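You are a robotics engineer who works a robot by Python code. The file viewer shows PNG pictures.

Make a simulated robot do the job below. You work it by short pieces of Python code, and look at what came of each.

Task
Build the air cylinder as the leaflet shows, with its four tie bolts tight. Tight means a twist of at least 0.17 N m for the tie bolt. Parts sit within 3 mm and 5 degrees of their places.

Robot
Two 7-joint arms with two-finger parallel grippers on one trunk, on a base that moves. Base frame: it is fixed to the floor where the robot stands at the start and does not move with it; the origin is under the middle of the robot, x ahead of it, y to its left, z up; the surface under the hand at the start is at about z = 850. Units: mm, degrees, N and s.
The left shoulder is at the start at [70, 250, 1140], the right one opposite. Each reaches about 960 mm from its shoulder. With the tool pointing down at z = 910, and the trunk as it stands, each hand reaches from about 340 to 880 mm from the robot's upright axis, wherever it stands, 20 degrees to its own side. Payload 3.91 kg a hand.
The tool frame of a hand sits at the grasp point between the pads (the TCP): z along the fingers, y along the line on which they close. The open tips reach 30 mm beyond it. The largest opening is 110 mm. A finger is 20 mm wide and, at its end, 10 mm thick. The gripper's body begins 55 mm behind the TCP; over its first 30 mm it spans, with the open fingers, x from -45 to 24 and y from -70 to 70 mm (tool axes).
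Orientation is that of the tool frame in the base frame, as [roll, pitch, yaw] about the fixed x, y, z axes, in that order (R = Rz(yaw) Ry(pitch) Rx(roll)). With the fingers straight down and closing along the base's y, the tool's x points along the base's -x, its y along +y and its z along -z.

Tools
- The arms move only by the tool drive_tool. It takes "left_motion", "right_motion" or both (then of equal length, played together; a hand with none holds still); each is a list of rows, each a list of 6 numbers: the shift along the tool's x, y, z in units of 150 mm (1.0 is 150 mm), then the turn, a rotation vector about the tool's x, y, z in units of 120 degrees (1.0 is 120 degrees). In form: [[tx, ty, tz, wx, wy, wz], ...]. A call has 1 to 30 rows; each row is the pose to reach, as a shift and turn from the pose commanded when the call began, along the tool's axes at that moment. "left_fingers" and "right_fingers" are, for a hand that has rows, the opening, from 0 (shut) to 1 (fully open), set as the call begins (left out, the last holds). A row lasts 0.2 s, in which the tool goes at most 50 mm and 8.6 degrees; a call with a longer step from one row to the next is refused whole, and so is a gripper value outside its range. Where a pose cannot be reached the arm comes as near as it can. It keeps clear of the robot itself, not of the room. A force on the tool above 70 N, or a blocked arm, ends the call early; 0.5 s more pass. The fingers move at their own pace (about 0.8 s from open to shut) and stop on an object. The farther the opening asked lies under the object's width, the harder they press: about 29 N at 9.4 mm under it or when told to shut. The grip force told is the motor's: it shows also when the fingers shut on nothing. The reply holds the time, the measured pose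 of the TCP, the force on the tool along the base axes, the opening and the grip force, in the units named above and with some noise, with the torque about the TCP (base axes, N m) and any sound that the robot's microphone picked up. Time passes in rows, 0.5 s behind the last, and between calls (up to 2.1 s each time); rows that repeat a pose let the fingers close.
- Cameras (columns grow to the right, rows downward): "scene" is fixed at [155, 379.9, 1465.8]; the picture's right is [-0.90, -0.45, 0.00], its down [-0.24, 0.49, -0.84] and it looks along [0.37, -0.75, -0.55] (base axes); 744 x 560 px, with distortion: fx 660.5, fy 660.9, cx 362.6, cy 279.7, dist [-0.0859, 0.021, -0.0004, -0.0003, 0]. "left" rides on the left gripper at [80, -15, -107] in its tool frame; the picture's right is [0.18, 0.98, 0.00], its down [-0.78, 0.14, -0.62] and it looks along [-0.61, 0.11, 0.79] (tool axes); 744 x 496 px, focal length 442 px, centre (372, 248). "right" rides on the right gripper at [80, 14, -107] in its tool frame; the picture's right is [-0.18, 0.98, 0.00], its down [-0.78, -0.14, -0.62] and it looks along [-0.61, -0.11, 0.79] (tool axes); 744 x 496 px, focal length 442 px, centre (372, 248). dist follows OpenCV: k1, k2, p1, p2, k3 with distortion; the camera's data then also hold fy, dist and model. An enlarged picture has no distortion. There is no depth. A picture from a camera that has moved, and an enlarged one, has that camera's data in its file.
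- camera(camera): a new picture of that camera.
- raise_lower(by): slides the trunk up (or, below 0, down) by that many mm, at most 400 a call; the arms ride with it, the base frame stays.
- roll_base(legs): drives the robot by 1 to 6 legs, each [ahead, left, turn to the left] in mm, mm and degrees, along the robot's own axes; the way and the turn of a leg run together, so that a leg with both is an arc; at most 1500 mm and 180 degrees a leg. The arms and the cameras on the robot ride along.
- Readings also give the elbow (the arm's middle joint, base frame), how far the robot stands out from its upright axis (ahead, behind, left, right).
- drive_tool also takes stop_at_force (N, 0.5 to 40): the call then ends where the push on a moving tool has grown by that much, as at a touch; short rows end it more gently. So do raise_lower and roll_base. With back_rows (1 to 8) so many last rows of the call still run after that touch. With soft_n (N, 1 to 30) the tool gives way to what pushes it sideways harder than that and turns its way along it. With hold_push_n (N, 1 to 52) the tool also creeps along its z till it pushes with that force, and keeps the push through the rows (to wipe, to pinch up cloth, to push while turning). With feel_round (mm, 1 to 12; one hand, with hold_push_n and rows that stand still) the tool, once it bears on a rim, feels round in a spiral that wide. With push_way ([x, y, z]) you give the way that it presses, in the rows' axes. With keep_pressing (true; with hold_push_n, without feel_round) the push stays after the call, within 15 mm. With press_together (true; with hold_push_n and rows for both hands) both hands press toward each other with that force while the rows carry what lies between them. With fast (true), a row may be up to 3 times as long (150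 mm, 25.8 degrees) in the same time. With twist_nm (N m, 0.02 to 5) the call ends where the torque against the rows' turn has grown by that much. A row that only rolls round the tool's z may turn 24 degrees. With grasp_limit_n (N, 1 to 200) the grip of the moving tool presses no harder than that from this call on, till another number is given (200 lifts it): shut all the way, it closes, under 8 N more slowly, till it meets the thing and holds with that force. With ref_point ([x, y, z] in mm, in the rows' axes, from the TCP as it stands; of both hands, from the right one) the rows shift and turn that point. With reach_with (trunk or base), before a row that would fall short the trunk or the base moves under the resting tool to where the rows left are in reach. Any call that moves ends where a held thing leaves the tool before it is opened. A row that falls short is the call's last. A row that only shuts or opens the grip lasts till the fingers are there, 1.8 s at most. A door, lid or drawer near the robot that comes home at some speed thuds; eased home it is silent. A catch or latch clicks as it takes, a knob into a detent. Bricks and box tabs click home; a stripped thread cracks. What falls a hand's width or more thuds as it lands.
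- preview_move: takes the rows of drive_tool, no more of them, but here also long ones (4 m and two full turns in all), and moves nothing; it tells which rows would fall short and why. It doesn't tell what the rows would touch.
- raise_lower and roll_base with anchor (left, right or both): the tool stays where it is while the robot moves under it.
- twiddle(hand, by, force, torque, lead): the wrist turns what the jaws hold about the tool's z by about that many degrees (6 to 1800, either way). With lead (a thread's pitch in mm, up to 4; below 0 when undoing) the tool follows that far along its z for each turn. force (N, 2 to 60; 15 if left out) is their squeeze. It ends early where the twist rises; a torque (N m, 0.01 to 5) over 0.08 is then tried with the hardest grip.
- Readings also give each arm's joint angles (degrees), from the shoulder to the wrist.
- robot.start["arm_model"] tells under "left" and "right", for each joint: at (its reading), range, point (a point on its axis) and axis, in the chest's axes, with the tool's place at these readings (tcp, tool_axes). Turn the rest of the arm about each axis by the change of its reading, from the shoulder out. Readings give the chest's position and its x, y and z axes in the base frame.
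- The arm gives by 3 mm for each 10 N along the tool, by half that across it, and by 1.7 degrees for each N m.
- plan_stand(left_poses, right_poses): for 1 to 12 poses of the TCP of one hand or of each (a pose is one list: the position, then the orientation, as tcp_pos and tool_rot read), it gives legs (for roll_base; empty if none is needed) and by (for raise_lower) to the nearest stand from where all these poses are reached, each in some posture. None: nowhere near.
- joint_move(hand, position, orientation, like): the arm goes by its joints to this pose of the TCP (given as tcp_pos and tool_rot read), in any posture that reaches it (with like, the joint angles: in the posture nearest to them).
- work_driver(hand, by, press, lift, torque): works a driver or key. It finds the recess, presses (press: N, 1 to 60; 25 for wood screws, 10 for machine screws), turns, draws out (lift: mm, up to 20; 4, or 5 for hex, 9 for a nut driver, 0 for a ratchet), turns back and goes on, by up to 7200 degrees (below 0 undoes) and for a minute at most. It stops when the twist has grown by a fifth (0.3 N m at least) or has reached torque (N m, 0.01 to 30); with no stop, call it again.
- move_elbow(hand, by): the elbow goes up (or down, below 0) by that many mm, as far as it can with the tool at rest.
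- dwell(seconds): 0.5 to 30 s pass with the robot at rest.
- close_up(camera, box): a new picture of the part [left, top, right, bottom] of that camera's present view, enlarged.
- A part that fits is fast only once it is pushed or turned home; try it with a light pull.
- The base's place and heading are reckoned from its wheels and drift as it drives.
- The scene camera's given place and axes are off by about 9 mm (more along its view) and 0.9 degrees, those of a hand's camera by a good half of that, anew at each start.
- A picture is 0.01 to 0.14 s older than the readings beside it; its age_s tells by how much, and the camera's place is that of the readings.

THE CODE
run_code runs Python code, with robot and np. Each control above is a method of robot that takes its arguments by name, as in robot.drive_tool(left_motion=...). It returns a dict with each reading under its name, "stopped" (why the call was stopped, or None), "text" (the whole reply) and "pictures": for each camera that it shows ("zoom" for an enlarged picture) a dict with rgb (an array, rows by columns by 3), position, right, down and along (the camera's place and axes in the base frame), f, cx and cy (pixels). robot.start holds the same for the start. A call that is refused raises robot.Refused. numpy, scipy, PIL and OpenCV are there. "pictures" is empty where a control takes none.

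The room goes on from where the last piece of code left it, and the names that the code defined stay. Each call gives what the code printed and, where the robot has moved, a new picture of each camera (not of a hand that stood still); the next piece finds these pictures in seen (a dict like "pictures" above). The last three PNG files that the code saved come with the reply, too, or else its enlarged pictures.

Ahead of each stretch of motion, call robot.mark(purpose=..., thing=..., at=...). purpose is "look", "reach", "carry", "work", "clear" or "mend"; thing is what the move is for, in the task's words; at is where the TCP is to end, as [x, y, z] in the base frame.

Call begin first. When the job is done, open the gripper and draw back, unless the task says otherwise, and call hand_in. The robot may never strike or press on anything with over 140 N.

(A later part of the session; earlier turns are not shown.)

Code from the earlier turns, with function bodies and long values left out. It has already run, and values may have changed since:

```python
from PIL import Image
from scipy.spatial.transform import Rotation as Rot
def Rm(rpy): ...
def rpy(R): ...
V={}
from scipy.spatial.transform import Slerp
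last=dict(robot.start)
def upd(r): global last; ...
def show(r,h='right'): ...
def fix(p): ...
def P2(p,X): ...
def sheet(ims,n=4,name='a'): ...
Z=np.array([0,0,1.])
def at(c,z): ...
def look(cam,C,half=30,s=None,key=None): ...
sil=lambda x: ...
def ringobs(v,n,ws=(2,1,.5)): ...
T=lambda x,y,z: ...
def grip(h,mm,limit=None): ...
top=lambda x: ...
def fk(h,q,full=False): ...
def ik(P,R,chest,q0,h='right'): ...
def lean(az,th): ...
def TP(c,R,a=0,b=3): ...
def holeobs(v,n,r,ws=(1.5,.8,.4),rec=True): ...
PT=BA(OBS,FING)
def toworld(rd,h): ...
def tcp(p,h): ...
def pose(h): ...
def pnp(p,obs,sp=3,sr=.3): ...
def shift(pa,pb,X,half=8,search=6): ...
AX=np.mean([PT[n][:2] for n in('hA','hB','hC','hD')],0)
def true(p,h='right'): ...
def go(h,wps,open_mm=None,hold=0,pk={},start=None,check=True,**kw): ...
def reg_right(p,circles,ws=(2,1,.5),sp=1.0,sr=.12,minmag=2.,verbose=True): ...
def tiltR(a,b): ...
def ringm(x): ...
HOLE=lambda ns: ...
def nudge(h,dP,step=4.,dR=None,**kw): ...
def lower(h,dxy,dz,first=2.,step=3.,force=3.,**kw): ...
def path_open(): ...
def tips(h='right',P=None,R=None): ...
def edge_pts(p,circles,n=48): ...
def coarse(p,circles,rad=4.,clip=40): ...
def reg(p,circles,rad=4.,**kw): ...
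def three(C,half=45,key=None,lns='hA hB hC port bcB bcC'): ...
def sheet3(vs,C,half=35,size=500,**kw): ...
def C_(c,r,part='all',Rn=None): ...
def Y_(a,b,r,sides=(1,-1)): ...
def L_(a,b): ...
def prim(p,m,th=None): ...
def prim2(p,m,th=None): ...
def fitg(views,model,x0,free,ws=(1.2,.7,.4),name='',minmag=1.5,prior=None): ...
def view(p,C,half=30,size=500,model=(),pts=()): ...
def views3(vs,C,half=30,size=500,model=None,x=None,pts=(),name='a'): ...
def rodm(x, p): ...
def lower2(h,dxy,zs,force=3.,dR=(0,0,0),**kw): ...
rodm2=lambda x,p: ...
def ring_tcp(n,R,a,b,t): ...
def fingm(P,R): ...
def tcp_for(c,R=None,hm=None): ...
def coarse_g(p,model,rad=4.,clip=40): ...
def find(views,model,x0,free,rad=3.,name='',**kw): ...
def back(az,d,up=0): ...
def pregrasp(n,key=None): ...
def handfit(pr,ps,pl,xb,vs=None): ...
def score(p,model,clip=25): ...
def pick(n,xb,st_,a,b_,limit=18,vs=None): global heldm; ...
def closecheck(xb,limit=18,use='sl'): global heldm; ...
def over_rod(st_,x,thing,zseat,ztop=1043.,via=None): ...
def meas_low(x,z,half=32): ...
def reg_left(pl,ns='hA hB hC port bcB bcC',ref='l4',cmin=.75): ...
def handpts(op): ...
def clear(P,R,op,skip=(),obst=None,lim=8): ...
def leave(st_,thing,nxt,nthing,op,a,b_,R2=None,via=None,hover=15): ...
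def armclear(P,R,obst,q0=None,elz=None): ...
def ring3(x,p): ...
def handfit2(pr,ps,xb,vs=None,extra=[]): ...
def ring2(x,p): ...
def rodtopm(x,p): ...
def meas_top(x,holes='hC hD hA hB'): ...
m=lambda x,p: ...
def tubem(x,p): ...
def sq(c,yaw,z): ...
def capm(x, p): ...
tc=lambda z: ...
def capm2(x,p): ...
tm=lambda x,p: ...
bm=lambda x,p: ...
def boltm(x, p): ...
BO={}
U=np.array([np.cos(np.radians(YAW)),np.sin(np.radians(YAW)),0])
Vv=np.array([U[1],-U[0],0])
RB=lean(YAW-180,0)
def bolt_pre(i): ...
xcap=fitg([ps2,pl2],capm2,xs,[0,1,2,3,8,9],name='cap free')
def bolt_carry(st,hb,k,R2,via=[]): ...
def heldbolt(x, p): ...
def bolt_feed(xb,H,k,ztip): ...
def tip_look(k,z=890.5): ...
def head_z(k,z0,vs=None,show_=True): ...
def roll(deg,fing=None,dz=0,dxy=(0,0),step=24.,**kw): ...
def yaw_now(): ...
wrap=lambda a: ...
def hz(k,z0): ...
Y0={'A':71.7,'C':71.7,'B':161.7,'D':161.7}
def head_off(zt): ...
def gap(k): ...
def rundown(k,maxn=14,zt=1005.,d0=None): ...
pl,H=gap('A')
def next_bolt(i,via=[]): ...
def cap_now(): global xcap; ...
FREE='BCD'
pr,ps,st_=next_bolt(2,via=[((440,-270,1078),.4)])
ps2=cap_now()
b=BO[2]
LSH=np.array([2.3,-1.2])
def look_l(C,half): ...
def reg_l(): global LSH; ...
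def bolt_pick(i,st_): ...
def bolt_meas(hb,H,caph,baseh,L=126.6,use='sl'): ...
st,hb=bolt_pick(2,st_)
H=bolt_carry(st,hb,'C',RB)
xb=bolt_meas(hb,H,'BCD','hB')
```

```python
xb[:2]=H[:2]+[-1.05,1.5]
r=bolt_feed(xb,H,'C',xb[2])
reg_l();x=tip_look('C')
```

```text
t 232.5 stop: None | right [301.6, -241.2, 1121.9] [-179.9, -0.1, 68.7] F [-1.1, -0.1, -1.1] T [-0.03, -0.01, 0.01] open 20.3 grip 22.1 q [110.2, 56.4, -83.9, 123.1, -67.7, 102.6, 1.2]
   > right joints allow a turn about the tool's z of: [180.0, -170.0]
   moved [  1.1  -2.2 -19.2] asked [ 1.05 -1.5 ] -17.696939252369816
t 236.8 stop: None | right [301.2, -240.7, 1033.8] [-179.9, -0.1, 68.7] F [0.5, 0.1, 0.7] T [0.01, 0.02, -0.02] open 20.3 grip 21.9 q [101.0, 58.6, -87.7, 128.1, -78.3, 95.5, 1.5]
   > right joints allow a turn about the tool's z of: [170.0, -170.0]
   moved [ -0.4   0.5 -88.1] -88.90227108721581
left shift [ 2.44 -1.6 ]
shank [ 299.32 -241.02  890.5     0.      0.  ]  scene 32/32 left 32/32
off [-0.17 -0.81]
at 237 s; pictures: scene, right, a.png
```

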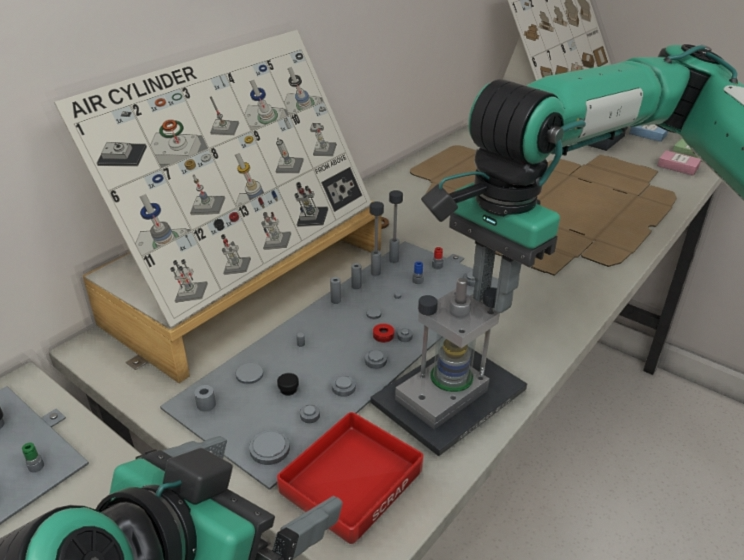

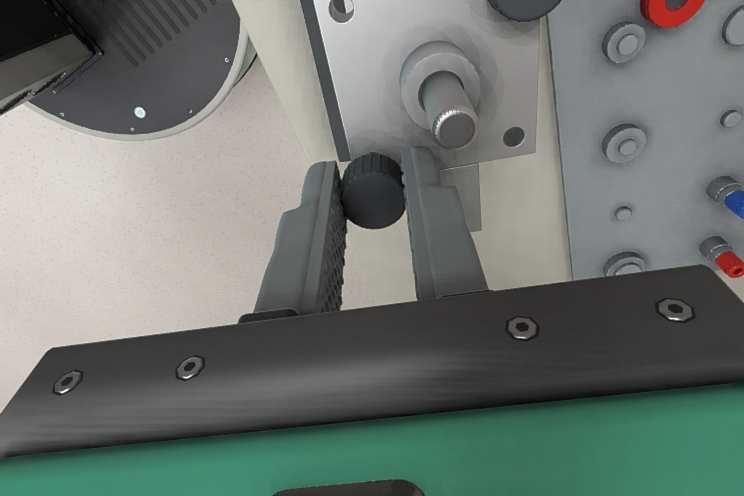

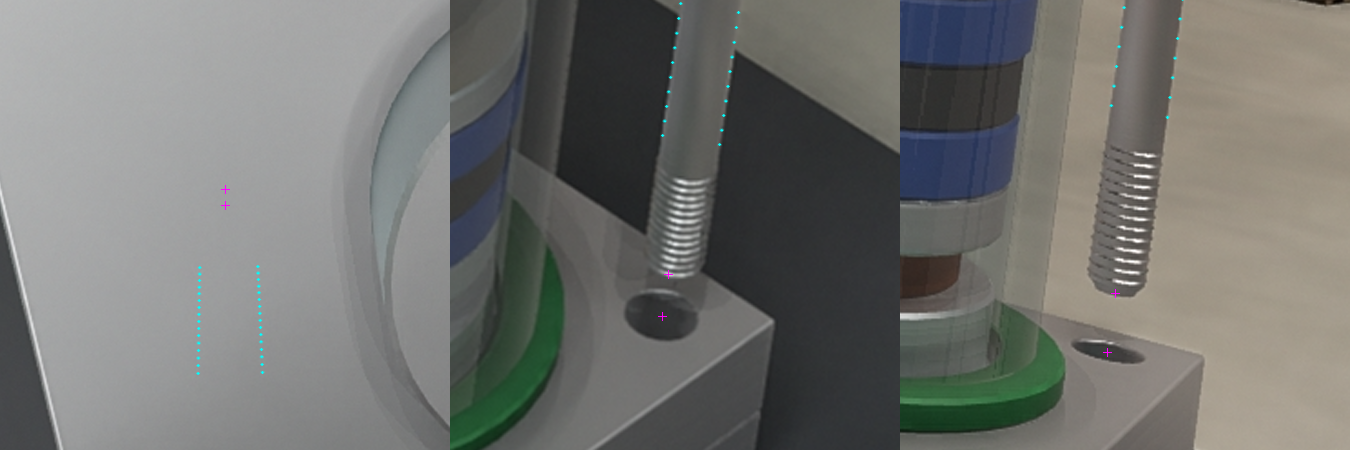

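```python
def seat_and_run(k,dxy,n):
    r=lower2('right',dxy,[2.5,5,6.5,8,9.5,11,12.5,14],force=3)
    pl,H=gap(k)
    x=find([pl],lambda x,p:[C_(x[:3]-Z*.2,11.1,'near'),C_(x[:3]-Z*13.5,11.1,'near')],list(at(H,1007)),[0,2],rad=4,name='head')
    return x
x=seat_and_run('C',(.3,.4),11)
assert r is not None and x[2]<1008.5
robot.mark(purpose='work',thing='tie bolt',at=list(pose('right')[0]))
d=-Rm(last['right_tool_rot'])[:2,:2]@np.zeros(2)+(pose('right')[1]@hb)[:2];print('recentre',d)
roll(wrap(yaw_now()-Y0['C']),fing=28.5,dxy=d)
r=rundown('C',11)
pl,H=gap('C');ps=look('scene',H,30);views3((ps,pl),H+[0,0,4],25,400,pts=[H])
```

```text
t 238.8 stop: stopped in row 8 (right hand): the force on the tool changed by as much as was asked; the commanded pose now lies on the row's line, as far along as the tool got | right [302.5, -242.0, 1023.4] [-179.9, 0.0, 68.7] F [0.4, 1.5, -0.3] T [-0.03, 0.02, -0.02] open 20.4 grip 21.6 q [99.8, 58.7, -88.2, 128.4, -79.7, 94.7, 1.5]
   > right joints allow a turn about the tool's z of: [170.0, -170.0]
   > stopped in row 8 (right hand): the force on the tool changed by as much as was asked; the commanded pose now lies on the row's line, as far along as the tool got
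   moved [  1.3  -1.3 -10.4] asked (0.3, 0.4) -14
head [ 299.25 -239.57 1006.3 ]  left 26/39
recentre [-0.62 -1.26]
t 240.4 [302.6, -243.0, 1022.0] [-179.9, -0.2, 71.5] F [0.1, 0.2, 0.3] Tz -0.02 op 28.1 g 0.0 []
stroke 0 head off [0.17 2.62]
t 242.9 [300.4, -238.8, 1023.2] [179.9, 0.1, -24.2] F [-1.8, 3.5, -0.1] Tz 0.04 op 20.9 g 8.1 []
t 244.8 [301.6, -241.5, 1022.5] [180.0, -0.1, 71.7] F [0.8, 0.6, 0.7] Tz -0.03 op 29.1 g 0.0 []
stroke 1 head off [0.04 0.24]
t 246.8 [302.0, -239.8, 1022.6] [-179.9, -0.1, -24.4] F [0.0, 2.7, 0.5] Tz 0.03 op 21.1 g 7.5 []
t 248.7 [302.2, -241.9, 1023.0] [180.0, -0.3, 72.0] F [1.4, 0.3, 0.3] Tz -0.02 op 27.9 g 0.1 []
stroke 2 head off [0.15 0.55]
t 250.8 [300.9, -240.0, 1022.8] [-179.8, -0.1, -24.6] F [-1.0, 3.0, 2.9] Tz 0.05 op 21.2 g 7.9 []
t 252.5 [301.9, -241.0, 1021.9] [179.9, 0.2, 72.5] F [0.3, -0.9, 0.5] Tz 0.0 op 28.0 g 0.1 []
stroke 3 head off [0.52 1.1 ]
t 254.6 [300.9, -240.3, 1022.4] [-179.9, 0.1, -24.0] F [-3.4, 1.1, 0.2] Tz 0.02 op 21.5 g 8.2 []
t 256.4 [301.2, -241.0, 1022.3] [179.9, 0.0, 71.8] F [-0.3, 0.1, -0.2] Tz -0.04 op 28.2 g 0.1 []
stroke 4 head off [0.94 0.37]
t 258.8 [301.6, -240.8, 1022.3] [179.9, 0.3, -24.4] F [-2.6, -0.6, -0.5] Tz 0.02 op 21.6 g 8.1 []
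t 260.6 [303.2, -239.7, 1023.0] [-179.9, 0.0, 72.2] F [-0.1, -0.3, 0.2] Tz 0.02 op 28.2 g 0.1 []
stroke 5 head off [-0.78  0.47]
t 262.7 [302.2, -239.8, 1021.8] [-179.8, -0.4, -24.1] F [1.7, -1.1, -0.6] Tz -0.02 op 21.0 g 8.6 []
t 264.1 [302.5, -239.3, 1021.8] [-179.8, 0.1, 71.9] F [0.4, 0.8, -0.5] Tz 0.03 op 28.8 g 0.1 []
stroke 6 head off [0.16 0.53]
t 266.2 [301.8, -239.7, 1021.9] [-179.7, -0.1, -24.3] F [-0.3, -0.8, 0.3] Tz 0.0 op 20.9 g 8.0 []
t 267.9 [301.9, -240.0, 1022.0] [180.0, 0.0, 71.9] F [0.0, 0.0, 0.4] Tz 0.01 op 29.0 g 0.0 []
stroke 7 head off [0.82 1.39]
t 270.2 [303.6, -240.8, 1022.3] [180.0, 0.0, -24.5] F [0.9, -2.7, 0.0] Tz 0.02 op 20.8 g 6.9 []
t 271.9 [302.0, -239.0, 1023.0] [-179.9, 0.0, 72.2] F [-0.2, 0.1, -0.1] Tz 0.02 op 28.9 g 0.0 []
stroke 8 head off [-0.55 -0.26]
t 274.2 [301.8, -241.3, 1022.2] [-179.9, 0.0, -24.2] F [0.9, -1.0, -0.1] Tz 0.05 op 21.3 g 8.3 []
t 275.7 [303.3, -238.7, 1022.7] [-179.8, 0.1, 71.8] F [-0.7, 0.5, 0.0] Tz 0.03 op 28.1 g 0.1 []
stroke 9 head off [-0.42 -1.14]
t 277.8 [304.0, -240.6, 1021.4] [-179.9, -0.2, -24.6] F [1.0, -0.2, 0.7] Tz -0.03 op 21.2 g 9.1 []
t 279.6 [301.2, -240.1, 1022.7] [179.9, -0.3, 72.4] F [0.1, -0.5, 0.7] Tz 0.04 op 28.4 g 0.1 []
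stroke 10 head off [0.26 0.42]
t 281.5 [301.5, -240.3, 1022.3] [-179.9, 0.0, -24.0] F [1.0, -1.4, -0.7] Tz 0.0 op 21.4 g 8.0 []
at 282 s; pictures: scene, right, a.png
```

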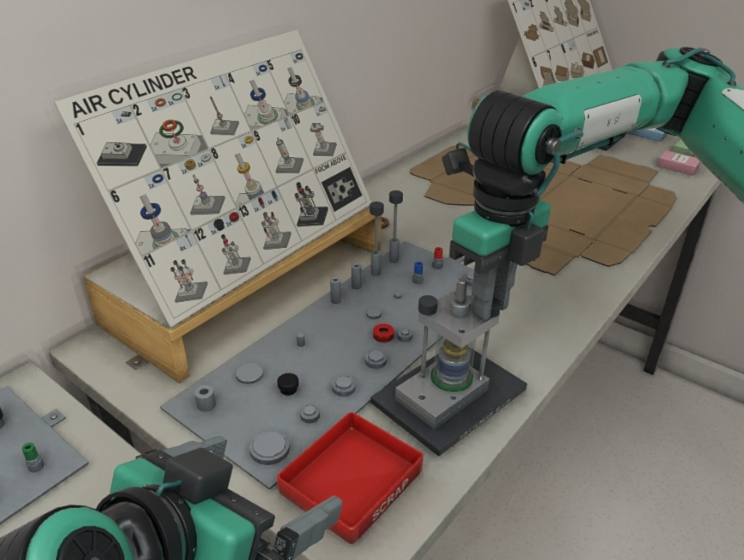

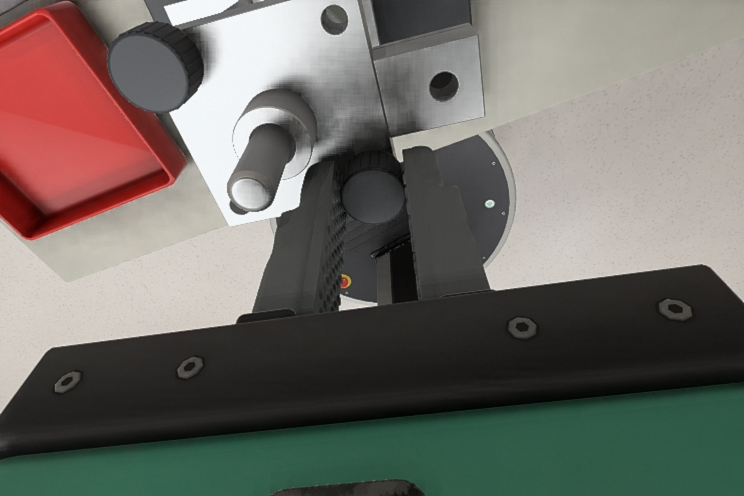

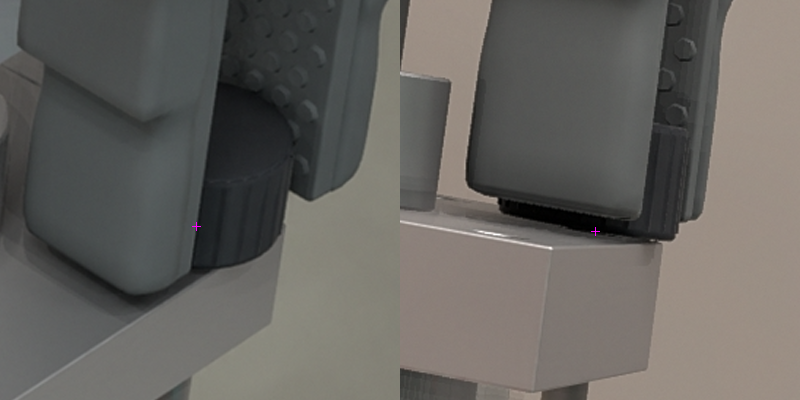

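```python
FREE='BD'
pr,ps,st_=next_bolt(3,via=[((420,-330,1078),.45)])
ps2=cap_now()
assert np.linalg.norm(st_[0][:2]-BO[3][:2])<4 and np.linalg.norm(xcap[:2]-AX)<1.8
st,hb=bolt_pick(3,st_)
RD=lean(161.7-180,0);sl=Slerp([0,1],Rot.from_matrix([RB,RD]))
def bolt_carry(st,hb,k,R2,via=[]):
    P,R=st;H=sq(xcap,xcap[3],xcap[2])[k];sl=Slerp([0,1],Rot.from_matrix([R,R2]))
    tc=lambda z:at(H,z+126.6)-R2@hb
    robot.mark(purpose='carry',thing='tie bolt',at=list(tc(880)))
    go('right',[(P+[0,0,62],R),(P+[-45,10,110],sl(.1).as_matrix())]+[(np.array(v,float),sl(f).as_matrix()) for v,f in via]+[(tc(1026),R2),(tc(997),R2)],start=st,pk=dict(blend=16,acc=11,v=40))
    return H
H=bolt_carry(st,hb,'D',RD)
def bolt_meas(hb,H,caph,baseh,L=126.6,use='sl'):
    reg_l();pr=look('right',at(H,1030),75,s=4);ps=look('scene',at(H,1050),85,s=6);pl=look_l(at(H,1050),85)
    s_=sq(xcap,xcap[3],xcap[2]);cs=[(s_[k],4.4 if k=='E' else 3.76,'all') for k in caph];reg(pr,cs,rad=4,verbose=False)
    reg_right(pr,cs+HOLE(baseh),ws=(1,.6,.4));P,R=true(pr)
    t0=P+R@hb-Z*L;vs=[dict(s=ps,l=pl)[a] for a in use]
    def m(x,p):
        Rn=tiltR(x[3],x[4]);u=Rn[:,2];t=x[:3]
        if p['cam']=='right': return [Y_(t+u*16,t+u*45,2.75),Y_(t+u*45,t+u*75,2.75),C_(t+u*(L-.2),11.1,'far',Rn),C_(t+u*(L-13.3),11.1,'near',Rn)]
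        return [Y_(t+u*16,t+u*55,2.75),Y_(t+u*55,t+u*95,2.75),C_(t+u*(L-.2),11.1,'far' if p['cam']=='scene' else 'near',Rn)]
    x=fitg([pr]+vs,m,list(t0)+[0,0],range(5),ws=(2,1.2,.7,.4),name='bolt');print('tip - hole',x[:3]-H,'hand',P,rpy(R))
    views3((pr,ps,pl),H+[0,0,12],24,480,lambda x,p:m(x,p)+[C_(x[:3],2.2,'all')],x,pts=[H]);return x
xb=bolt_meas(hb,H,'DE','hD hA')
```

```text
t 282.1 stop: None | right [301.2, -239.8, 1022.6] [-179.9, 0.0, -24.1] F [-0.5, 0.0, -0.5] T [-0.01, -0.01, 0.02] open 30.6 grip 0.1 q [101.0, 58.7, -89.1, 128.3, -79.3, 94.3, 94.3]
   > right joints allow a turn about the tool's z of: [80.0, -260.0]
t 286.0 stop: None | right [549.1, -436.5, 1018.8] [-179.9, -0.1, 68.9] F [0.6, 0.3, 0.2] T [-0.03, -0.01, 0.01] open 30.6 grip 0.2 q [95.5, 51.9, -87.8, 72.9, -88.7, 97.2, -47.6]
   > right joints allow a turn about the tool's z of: [220.0, -120.0]
   rows 18 moved-asked [ 2.88  1.45 -0.2 ] rot err [0.13 0.06 0.19]
right reg [-0.26 -1.4   0.73 -0.18  0.03  0.  ] n 68 inl 0.94
[ 546.44 -437.7  1019.53] [-179.94    0.07   68.9 ]
cap [ 332.52 -225.28  989.4    69.27    3.76   54.1     4.4    34.     -0.25    0.24   11.96   19.71]  scene 163/238
t 287.2 stop: None | right [546.8, -437.1, 997.4] [-179.9, -0.1, 68.9] F [0.2, -0.4, 0.7] T [0.02, 0.01, 0.01] open 30.6 grip 0.1 q [93.6, 52.6, -88.1, 74.1, -89.2, 95.1, -47.1]
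   > right joints allow a turn about the tool's z of: [220.0, -120.0]
   rows 4 moved-asked [ 0.32 -0.55  0.83] rot err [-0.05  0.08  0.19]
t 288.3 stop: None | right [545.2, -436.8, 996.1] [180.0, -0.1, 68.9] F [0.2, 0.2, 0.6] T [0.13, 0.02, 0.03] open 20.8 grip 22.8 q [93.6, 52.8, -88.0, 74.5, -89.3, 94.9, -47.1]
   > right joints allow a turn about the tool's z of: [220.0, -120.0]
right reg [ 1.09 -1.11  1.08 -0.16  0.02  0.  ] n 69 inl 0.75
[ 543.89 -437.71  997.18] [179.97   0.05  68.9 ]
head top in tool [-0.04 -0.06 16.68]
t 292.6 stop: None | right [349.1, -255.1, 1140.3] [179.8, -0.1, 161.7] F [-0.1, 0.5, -0.2] T [0.0, -0.04, -0.02] open 20.8 grip 23.1 q [110.9, 54.6, -84.5, 113.9, -69.4, 105.0, -99.0]
   > right joints allow a turn about the tool's z of: [280.0, -70.0]
   rows 19 moved-asked [0.17 2.72 1.1 ] rot err [0.07 0.06 0.  ]
left shift [ 2.39 -1.87]
right reg [ 0.31 -1.21 -0.26 -0.1  -0.02 -0.09] n 115 inl 0.9
bolt [ 346.35 -254.81  997.78    0.5     0.06]  right 103/118 scene 79/85 left 65/70
tip - hole [-1.29  3.99  8.37] hand [ 347.01 -256.11 1140.04] [179.89  -0.05 161.61]
at 293 s; pictures: scene, right, a.png
```

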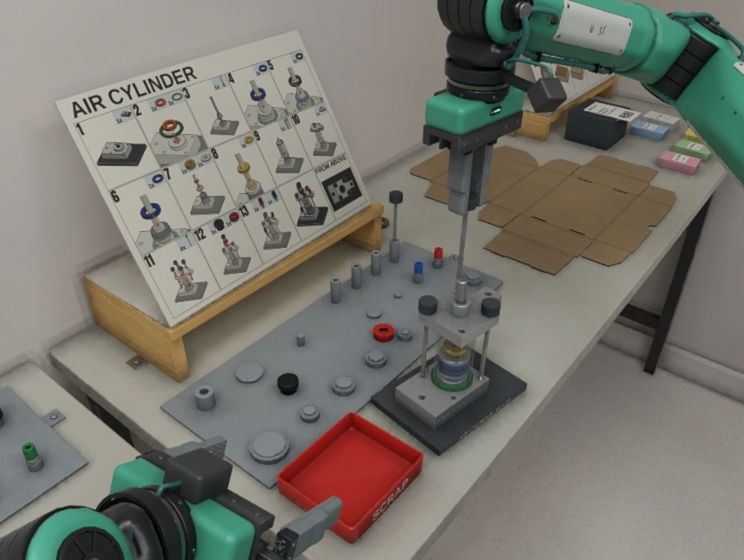

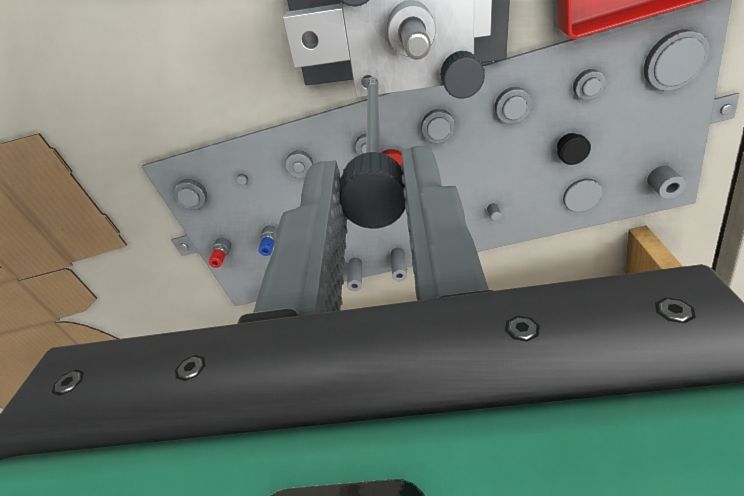

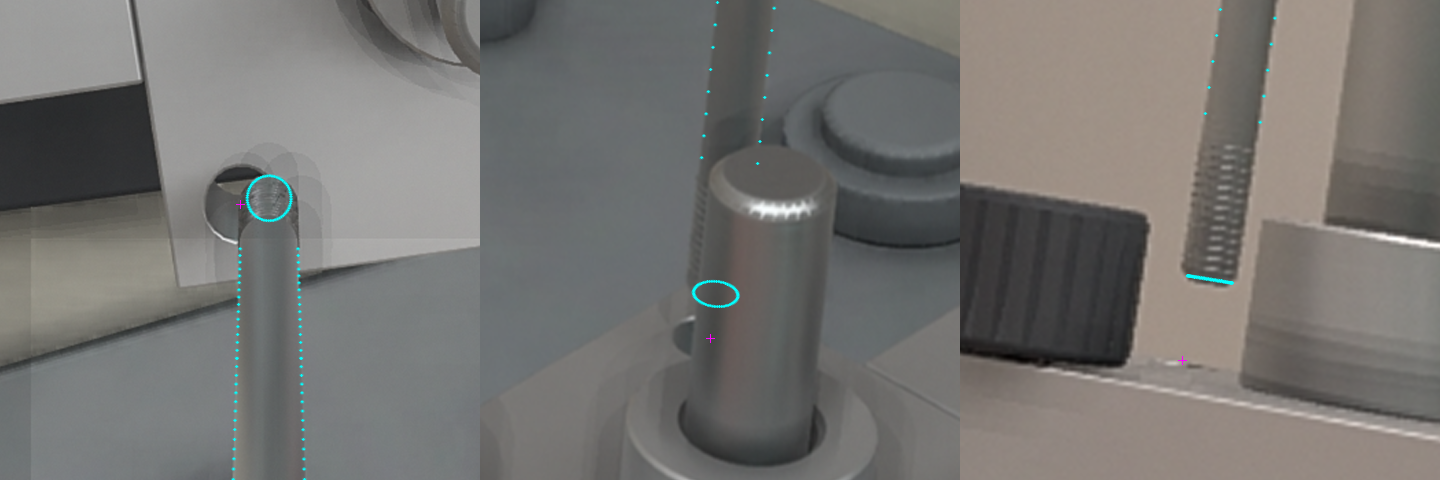

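```python
d=H[:2]-xb[:2]
nudge('right',[d[0],d[1],-4.0],step=3)
xb=bolt_meas(hb,H,'DE','hD hA')
a=np.array(Image.open('a.png'))
def bolt_feed(xb,H,k,ztip):
    d=H[:2]-xb[:2];gap_=ztip-H[2]
    r=lower2('right',d*.9,sorted(set([.8,max(gap_-2,1.6),gap_,gap_+2,gap_+4,gap_+7,gap_+10])),force=3)
    if r['stopped']: return r
    tot=ztip-gap_-10-890.5;n=int(np.ceil(tot/4.9));P,R=pose('right');dd=(PT['h'+k][:2]-H[:2])
    rw=[[float(a) for a in list(R.T@np.array([dd[0]*f,dd[1]*f,-tot*f])/150)+[0,0,0]] for f in np.arange(1,n+1)/n]
    r=upd(robot.drive_tool(right_motion=rw,stop_at_force=4,soft_n=2));show(r);print('   moved',pose('right')[0]-P,-tot);return r
if np.linalg.norm(xb[:2]-H[:2])<2:
    r=bolt_feed(xb,H,'D',xb[2]-.5)
    reg_l();x=tip_look('D')
```

```text
t 293.3 stop: None | right [352.4, -261.0, 1134.8] [179.8, 0.0, 161.7] F [-0.8, 0.0, -1.0] T [-0.01, -0.01, -0.03] open 20.8 grip 22.9 q [110.4, 55.2, -84.7, 113.8, -70.1, 104.8, -99.8]
   > right joints allow a turn about the tool's z of: [280.0, -70.0]
   moved [ 3.3 -5.9 -5.5] asked [ 1.29 -3.99 -4.  ]
left shift [ 1.77 -1.3 ]
right reg [-0.54 -0.57  0.43  0.02 -0.08 -0.11] n 116 inl 0.85
bolt [ 349.11 -259.83  993.65    0.46   -0.2 ]  right 94/118 scene 69/85 left 66/68
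tip - hole [ 1.48 -1.03  4.25] hand [ 349.46 -261.37 1135.23] [179.76   0.07 161.59]
t 295.1 stop: None | right [350.2, -260.8, 1122.9] [179.8, -0.1, 161.7] F [0.0, 0.0, -0.9] T [0.02, 0.0, 0.01] open 20.8 grip 23.0 q [109.2, 55.8, -84.9, 115.1, -71.1, 103.7, -99.5]
   > right joints allow a turn about the tool's z of: [280.0, -70.0]
   moved [ -2.2   0.2 -11.9] asked [-1.33  0.92] -13.7471564541122
t 299.3 stop: None | right [351.6, -261.1, 1034.2] [179.8, -0.1, 161.7] F [0.0, 0.4, 0.1] T [0.03, 0.01, 0.03] open 20.8 grip 22.8 q [100.3, 58.1, -88.0, 119.8, -80.0, 96.3, -99.3]
   > right joints allow a turn about the tool's z of: [270.0, -70.0]
   moved [  1.4  -0.3 -88.7] -88.90227108721581
left shift [ 1.48 -1.21]
shank [ 348.02 -256.18  890.5     0.      0.  ]  scene 2/5 left 25/27
off [-0.08  3.  ]
at 299 s; pictures: scene, right, a.png
```

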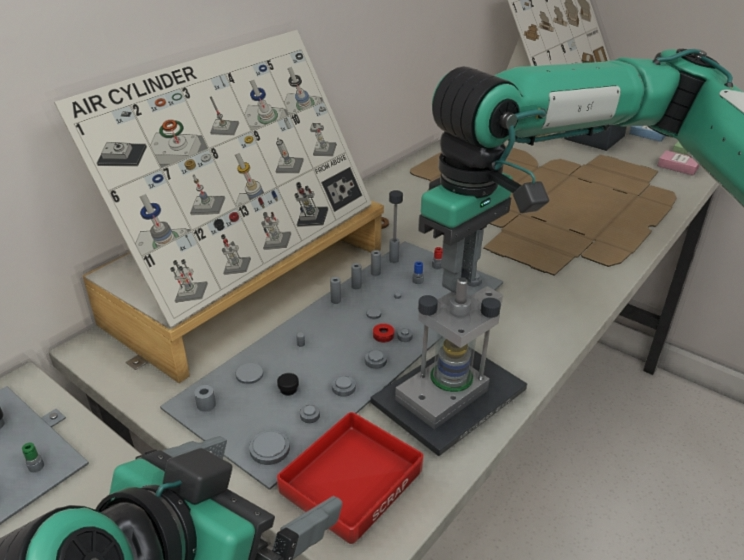

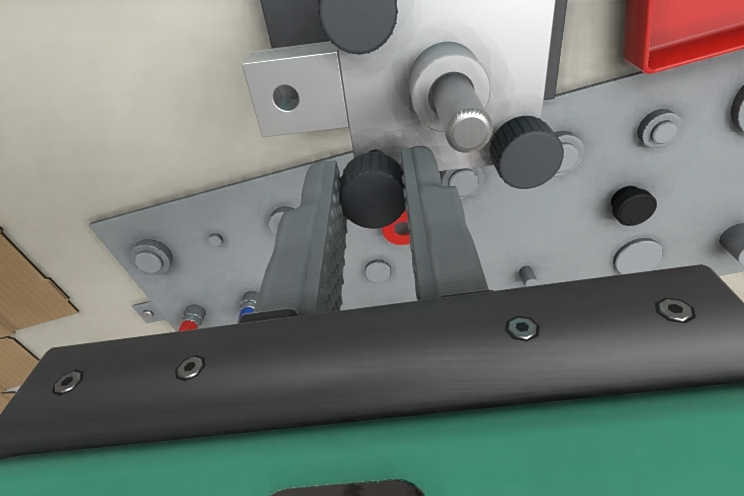

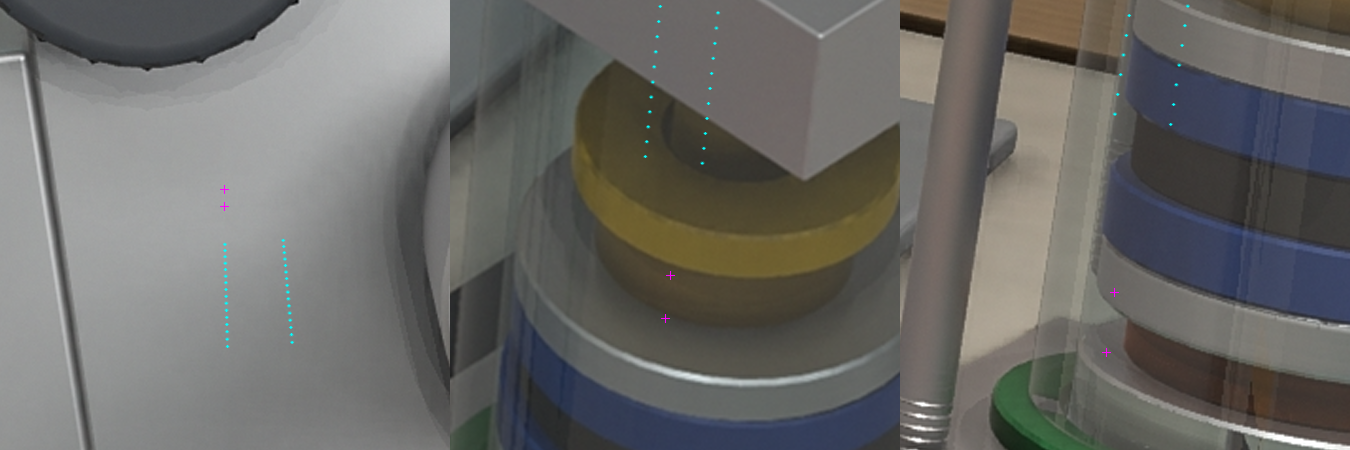

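```python
z0=pose('right')[0][2]
r=lower2('right',(0,0),[2.5,5,6.5,8,9.5,11,12.5,14.5],force=3)
pl,H=gap('D');ps=look('scene',H,30);P,R=pose('right')
print('head top by hand',P+R@hb)
views3((ps,pl),H+[0,0,8],25,450,lambda x,p:[C_(at(H,1006.5),11.1,'all'),C_(at(H,993),11.1,'all')],0)
```

```text
t 301.2 stop: stopped in row 7 (right hand): the force on the tool changed by as much as was asked; the commanded pose now lies on the row's line, as far along as the tool got | right [349.9, -259.8, 1022.0] [179.7, 0.0, 161.7] F [1.9, 4.6, -4.0] T [0.05, -0.02, 0.01] open 20.4 grip 22.4 q [99.2, 58.1, -88.4, 120.3, -81.2, 95.3, -99.0]
   > right joints allow a turn about the tool's z of: [270.0, -70.0]
   > stopped in row 7 (right hand): the force on the tool changed by as much as was asked; the commanded pose now lies on the row's line, as far along as the tool got
   moved [ -1.7   1.3 -12.2] asked (0, 0) -14.5
head top by hand [ 347.55 -259.59 1005.32]
at 301 s; pictures: scene, right, a.png
```

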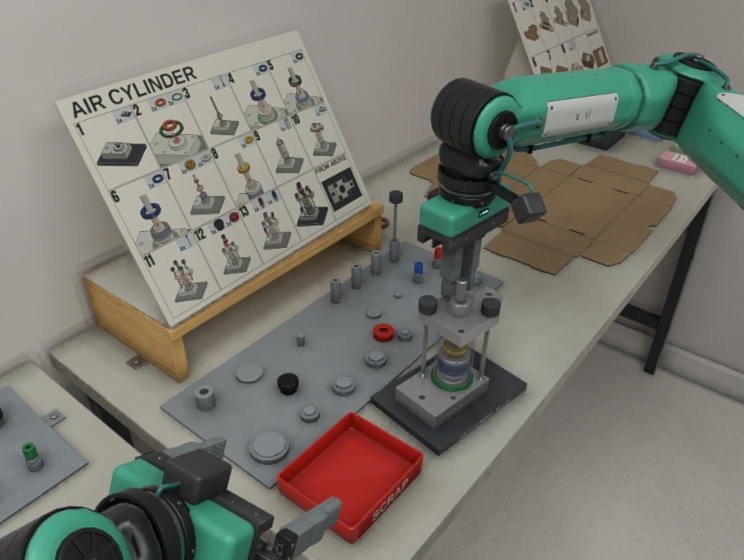

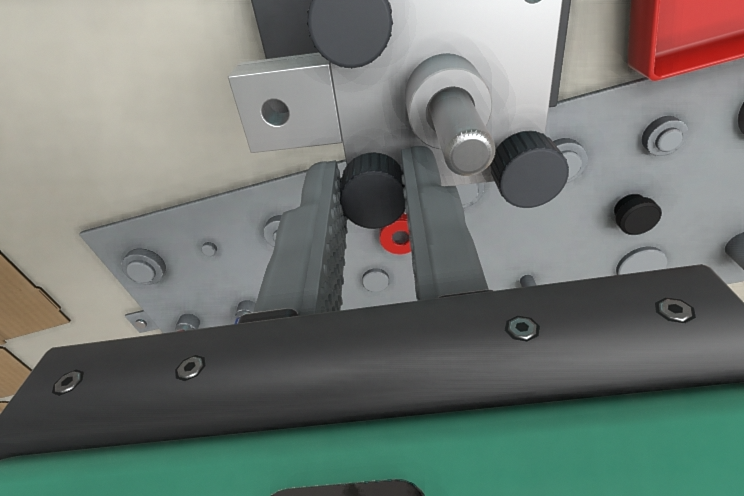

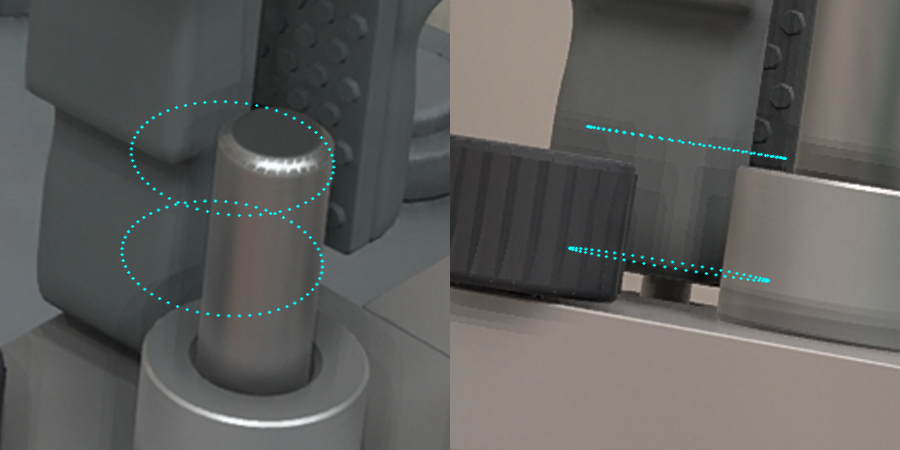

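```python
robot.mark(purpose='work',thing='tie bolt',at=list(pose('right')[0]))
roll(0,fing=28.5,dxy=(0.3,0.7),dz=.5)
def rundown(k,maxn=14,zt=1005.):
    for i in range(maxn):
        d=head_off(1006.2-.27*i)
        dd=np.clip(d*.5,-1,1) if np.linalg.norm(d)>1.0 else np.zeros(2)
        print('stroke',i,'head off',d)
        r=roll(96,fing=0,dxy=dd,grasp_limit_n=9,twist_nm=.08)
        if r['stopped']: return r
        if i<maxn-1: roll(wrap(yaw_now()-Y0[k]),fing=28.5)
    return r
r=rundown('D',11)
pl,H=gap('D');ps=look('scene',H,30);views3((ps,pl),H+[0,0,4],25,400,pts=[H])
```

```text
t 302.6 [349.3, -261.3, 1024.3] [179.8, -0.1, 161.7] F [-0.5, 0.1, 0.5] Tz 0.01 op 28.8 g 0.1 []
stroke 0 head off [0.94 1.47]
t 304.9 [350.5, -258.4, 1024.9] [-179.8, 0.0, 65.3] F [0.2, 3.2, 0.4] Tz 0.06 op 20.9 g 7.9 []
t 307.6 [351.4, -261.2, 1025.4] [179.7, 0.2, 162.2] F [0.8, -0.6, 0.6] Tz -0.01 op 28.7 g 0.1 []
stroke 1 head off [-0.09  0.34]
t 309.7 [350.5, -259.8, 1023.4] [-179.8, -0.2, 65.9] F [-0.5, 1.4, -0.2] Tz 0.06 op 20.8 g 7.4 []
t 311.4 [350.9, -260.1, 1023.6] [179.8, 0.0, 162.0] F [0.5, 0.3, -0.3] Tz 0.01 op 29.1 g 0.1 []
stroke 2 head off [-0.11  1.23]
t 313.7 [350.1, -258.5, 1023.1] [-179.9, -0.1, 65.4] F [1.4, 0.9, 0.3] Tz -0.02 op 20.8 g 7.9 []
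t 315.6 [349.8, -259.7, 1024.9] [179.8, 0.2, 162.2] F [0.1, 0.3, 1.1] Tz 0.0 op 28.5 g 0.0 []
stroke 3 head off [0.14 0.65]
t 317.7 [350.2, -259.5, 1024.2] [180.0, 0.1, 65.9] F [-0.9, 0.9, 0.1] Tz 0.07 op 20.9 g 7.8 []
t 319.4 [349.9, -259.7, 1024.5] [179.8, -0.1, 162.1] F [0.1, -0.2, 0.9] Tz 0.02 op 28.2 g 0.1 []
stroke 4 head off [0.31 0.51]
t 321.5 [351.9, -259.9, 1024.3] [-180.0, 0.0, 65.5] F [0.8, 2.1, 0.2] Tz 0.02 op 21.2 g 7.9 []
t 323.4 [352.0, -259.6, 1024.7] [179.9, 0.0, 162.3] F [0.3, -0.3, 0.3] Tz 0.01 op 28.6 g 0.0 []
stroke 5 head off [-0.3  -0.02]
t 325.5 [350.1, -260.3, 1024.1] [-179.9, 0.2, 65.7] F [-2.2, -1.1, 0.7] Tz 0.01 op 21.2 g 7.8 []
t 327.2 [350.4, -260.5, 1024.1] [-180.0, 0.1, 162.3] F [0.4, -0.4, 0.1] Tz -0.02 op 28.2 g 0.1 []
stroke 6 head off [-0.3   0.79]
t 329.1 [350.3, -260.0, 1023.9] [180.0, 0.4, 66.0] F [-3.4, 0.9, 0.0] Tz 0.02 op 21.4 g 7.6 []
t 330.7 [349.9, -260.0, 1024.0] [180.0, 0.2, 161.9] F [0.3, 0.4, -0.5] Tz 0.03 op 28.3 g 0.1 []
stroke 7 head off [0.22 0.45]
t 332.8 [351.5, -259.5, 1024.2] [-179.9, 0.0, 65.6] F [-1.0, 2.2, 0.5] Tz 0.0 op 21.1 g 8.6 []
t 334.7 [351.2, -259.9, 1024.4] [179.8, -0.2, 162.0] F [0.3, 0.3, -0.7] Tz 0.0 op 28.7 g 0.1 []
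stroke 8 head off [0.26 0.85]
t 336.8 [351.1, -259.4, 1024.3] [179.9, 0.1, 65.9] F [0.3, -1.5, -1.0] Tz 0.06 op 21.1 g 6.9 []
t 338.5 [350.5, -260.6, 1023.2] [179.9, 0.0, 161.7] F [0.0, 0.6, 0.2] Tz -0.03 op 29.0 g 0.0 []
stroke 9 head off [-0.19  0.12]
t 340.6 [350.5, -260.5, 1023.4] [179.9, -0.1, 65.6] F [-0.7, 1.9, 0.4] Tz 0.06 op 20.7 g 7.4 []
t 342.4 [350.1, -259.0, 1023.2] [179.8, -0.3, 161.9] F [-0.3, -0.7, -0.1] Tz 0.0 op 28.9 g 0.1 []
stroke 10 head off [0.89 0.11]
t 344.7 [351.5, -259.4, 1024.0] [179.8, -0.1, 65.4] F [3.5, -0.7, -0.9] Tz 0.03 op 21.1 g 7.5 []
at 345 s; pictures: scene, right, a.png
```

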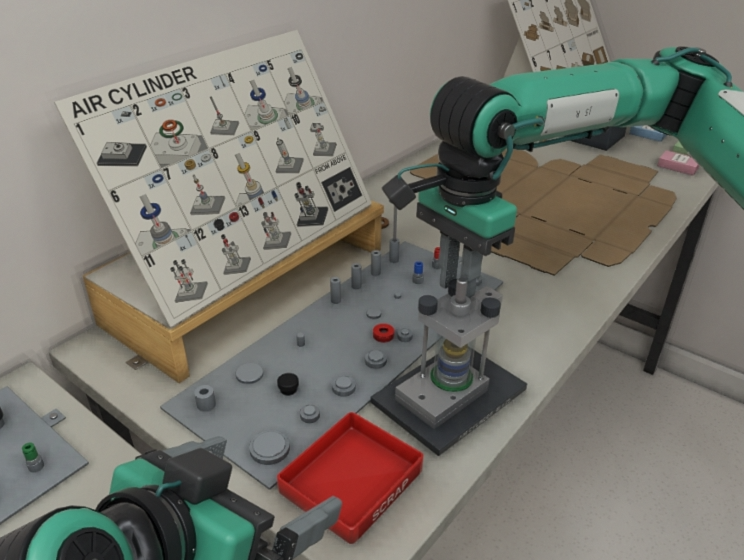

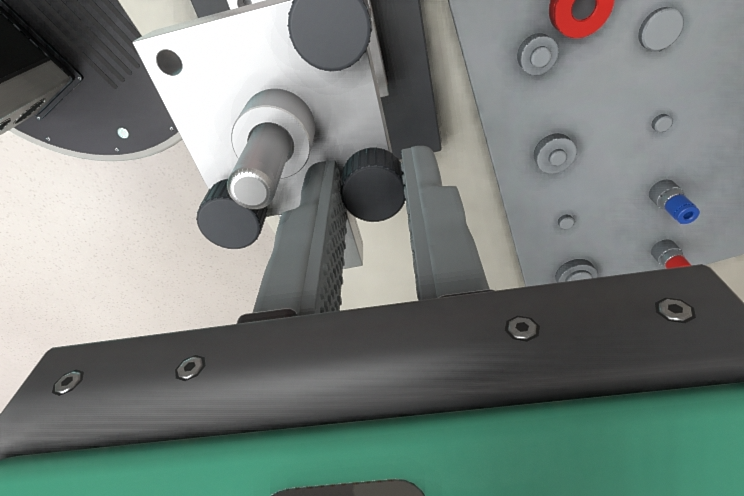

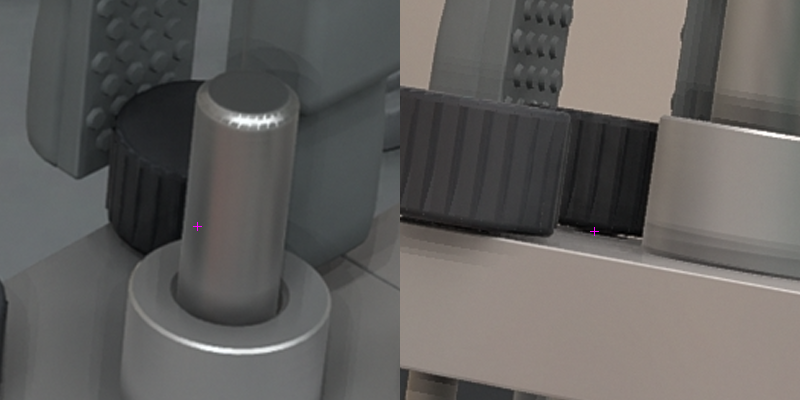

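```python
FREE='B'
pr,ps,st_=next_bolt(4,via=[((430,-350,1078),.5)])
ps2=cap_now()
assert np.linalg.norm(st_[0][:2]-BO[4][:2])<4 and np.linalg.norm(xcap[:2]-AX)<1.8
st,hb=bolt_pick(4,st_)
H=bolt_carry(st,hb,'B',RD,via=[((388,-198,1168),.8)])
xb=bolt_meas(hb,H,'B','hB port')
```

```text
t 345.4 stop: None | right [349.6, -258.5, 1023.8] [179.8, 0.1, 65.8] F [0.7, -0.4, -0.3] T [-0.01, -0.01, 0.0] open 30.0 grip 0.1 q [102.8, 57.7, -91.4, 119.9, -79.7, 94.7, -3.2]
   > right joints allow a turn about the tool's z of: [170.0, -170.0]
t 348.3 stop: None | right [537.9, -487.6, 1017.4] [-179.8, -0.2, 68.8] F [0.0, -0.5, -0.1] T [0.01, 0.0, 0.0] open 30.0 grip 0.0 q [99.3, 55.5, -92.7, 71.0, -86.4, 96.3, -53.1]
   > right joints allow a turn about the tool's z of: [220.0, -110.0]
   rows 13 moved-asked [ 2.15 -0.58 -1.6 ] rot err [0.26 0.11 0.09]
right reg [-0.26 -0.87  0.66 -0.17  0.01  0.  ] n 68 inl 0.99
[ 535.24 -488.27 1018.06] [-179.85   -0.04   68.8 ]
cap [ 332.85 -225.78  989.4    68.17    3.76   54.1     4.4    34.     -0.25    0.24   11.96   19.71]  scene 165/239
t 349.3 stop: None | right [535.2, -486.1, 997.7] [-179.8, -0.2, 68.7] F [-0.8, 0.2, -0.1] T [-0.04, -0.02, 0.02] open 30.0 grip 0.0 q [97.7, 56.1, -92.9, 72.2, -86.8, 94.5, -52.6]
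   > right joints allow a turn about the tool's z of: [220.0, -120.0]
   rows 4 moved-asked [-0.81  0.05  1.06] rot err [ 0.09  0.13 -0.01]
t 350.4 stop: None | right [535.9, -486.2, 997.9] [-179.8, 0.0, 68.8] F [-0.7, -0.1, 1.8] T [-0.04, 0.04, 0.01] open 20.4 grip 23.0 q [97.7, 56.0, -92.9, 72.2, -87.0, 94.6, -52.5]
   > right joints allow a turn about the tool's z of: [220.0, -120.0]
right reg [-0.01 -0.93  0.77 -0.15  0.05  0.  ] n 70 inl 0.89
[ 533.49 -486.93  998.67] [-179.8     0.16   68.8 ]
head top in tool [ 0.11 -0.11 18.17]
t 354.7 stop: None | right [319.9, -192.3, 1141.4] [179.9, 0.4, 161.4] F [-0.1, 1.0, -0.8] T [0.0, -0.02, 0.02] open 20.4 grip 23.4 q [115.3, 47.5, -86.6, 117.2, -64.9, 101.1, -88.6]
   > right joints allow a turn about the tool's z of: [290.0, -80.0]
   rows 19 moved-asked [-1.03 -1.12  0.4 ] rot err [-0.18 -0.36 -0.3 ]
left shift [ 4.66 -1.35]
right reg [1.19 0.76 0.54 0.01 0.13 0.02] n 137 inl 0.98
bolt [ 317.51 -189.81  999.      0.4     0.12]  right 98/119 scene 46/81 left 66/70
tip - hole [-0.87  2.17  9.6 ] hand [ 318.69 -191.34 1141.94] [179.93   0.27 161.43]
at 355 s; pictures: scene, right, a.png
```

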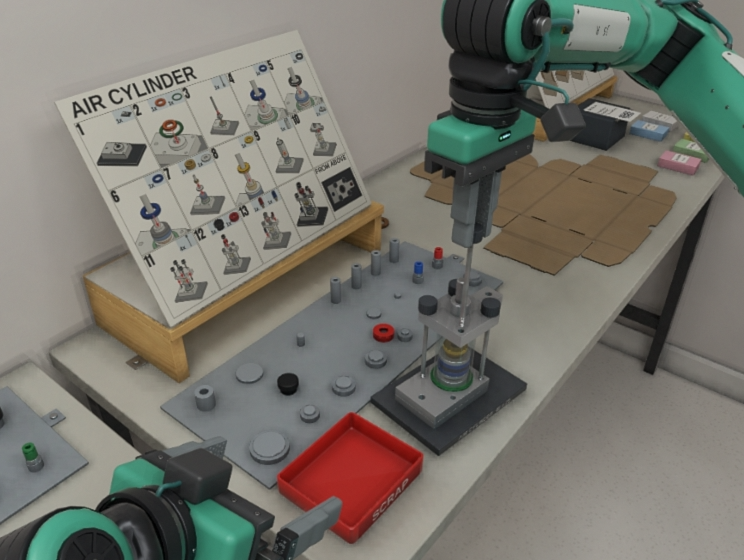

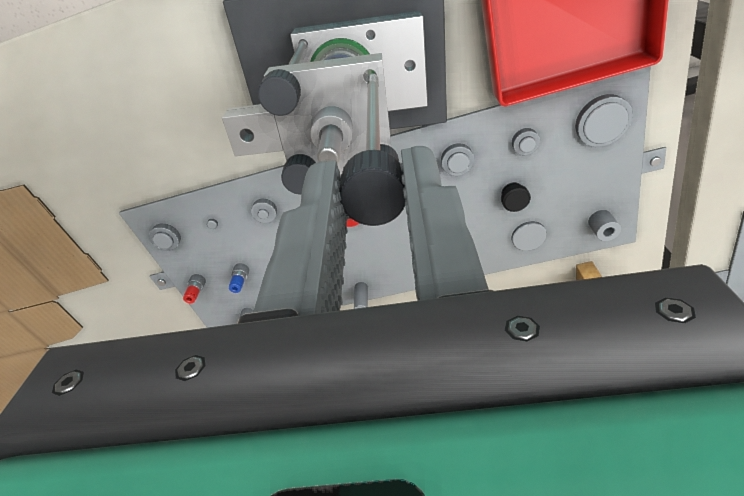

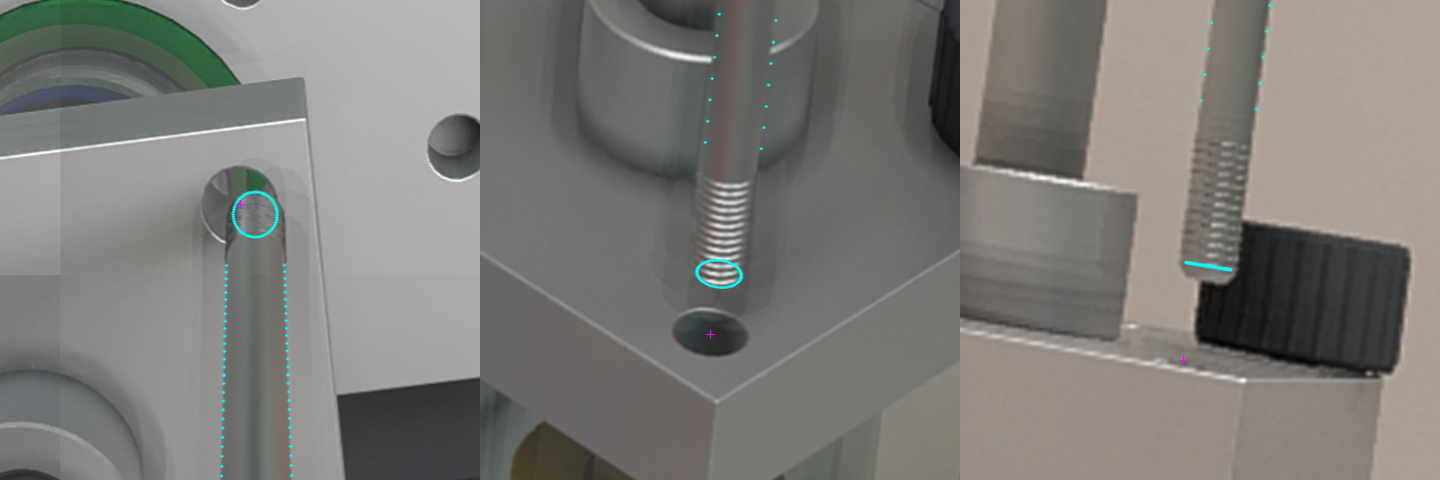

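```python
xb[:2]=H[:2]+[-.65,1.8]
r=bolt_feed(xb,H,'B',997.8)
reg_l();x=tip_look('B')
```

```text
t 356.8 stop: None | right [320.7, -194.3, 1122.7] [180.0, 0.4, 161.4] F [-0.1, -0.2, -0.7] T [0.01, 0.06, 0.04] open 20.4 grip 23.1 q [113.4, 48.3, -87.2, 118.8, -66.8, 99.8, -88.5]
   > right joints allow a turn about the tool's z of: [280.0, -80.0]
   moved [  0.8  -2.  -18.7] asked [ 0.58 -1.62] -18.397728912784146
t 360.9 stop: None | right [320.9, -192.6, 1033.7] [180.0, 0.3, 161.5] F [0.3, -0.5, -2.0] T [0.02, -0.01, 0.04] open 20.4 grip 23.2 q [104.8, 49.9, -90.9, 124.0, -76.8, 93.2, -86.9]
   > right joints allow a turn about the tool's z of: [260.0, -80.0]
   moved [  0.2   1.7 -89. ] -88.90227108721581
left shift [ 3.58 -0.56]
shank [ 317.86 -190.63  890.5     0.      0.  ]  scene 32/32 left 30/30
off [-0.58  0.92]
at 361 s; pictures: scene, right, a.png
```

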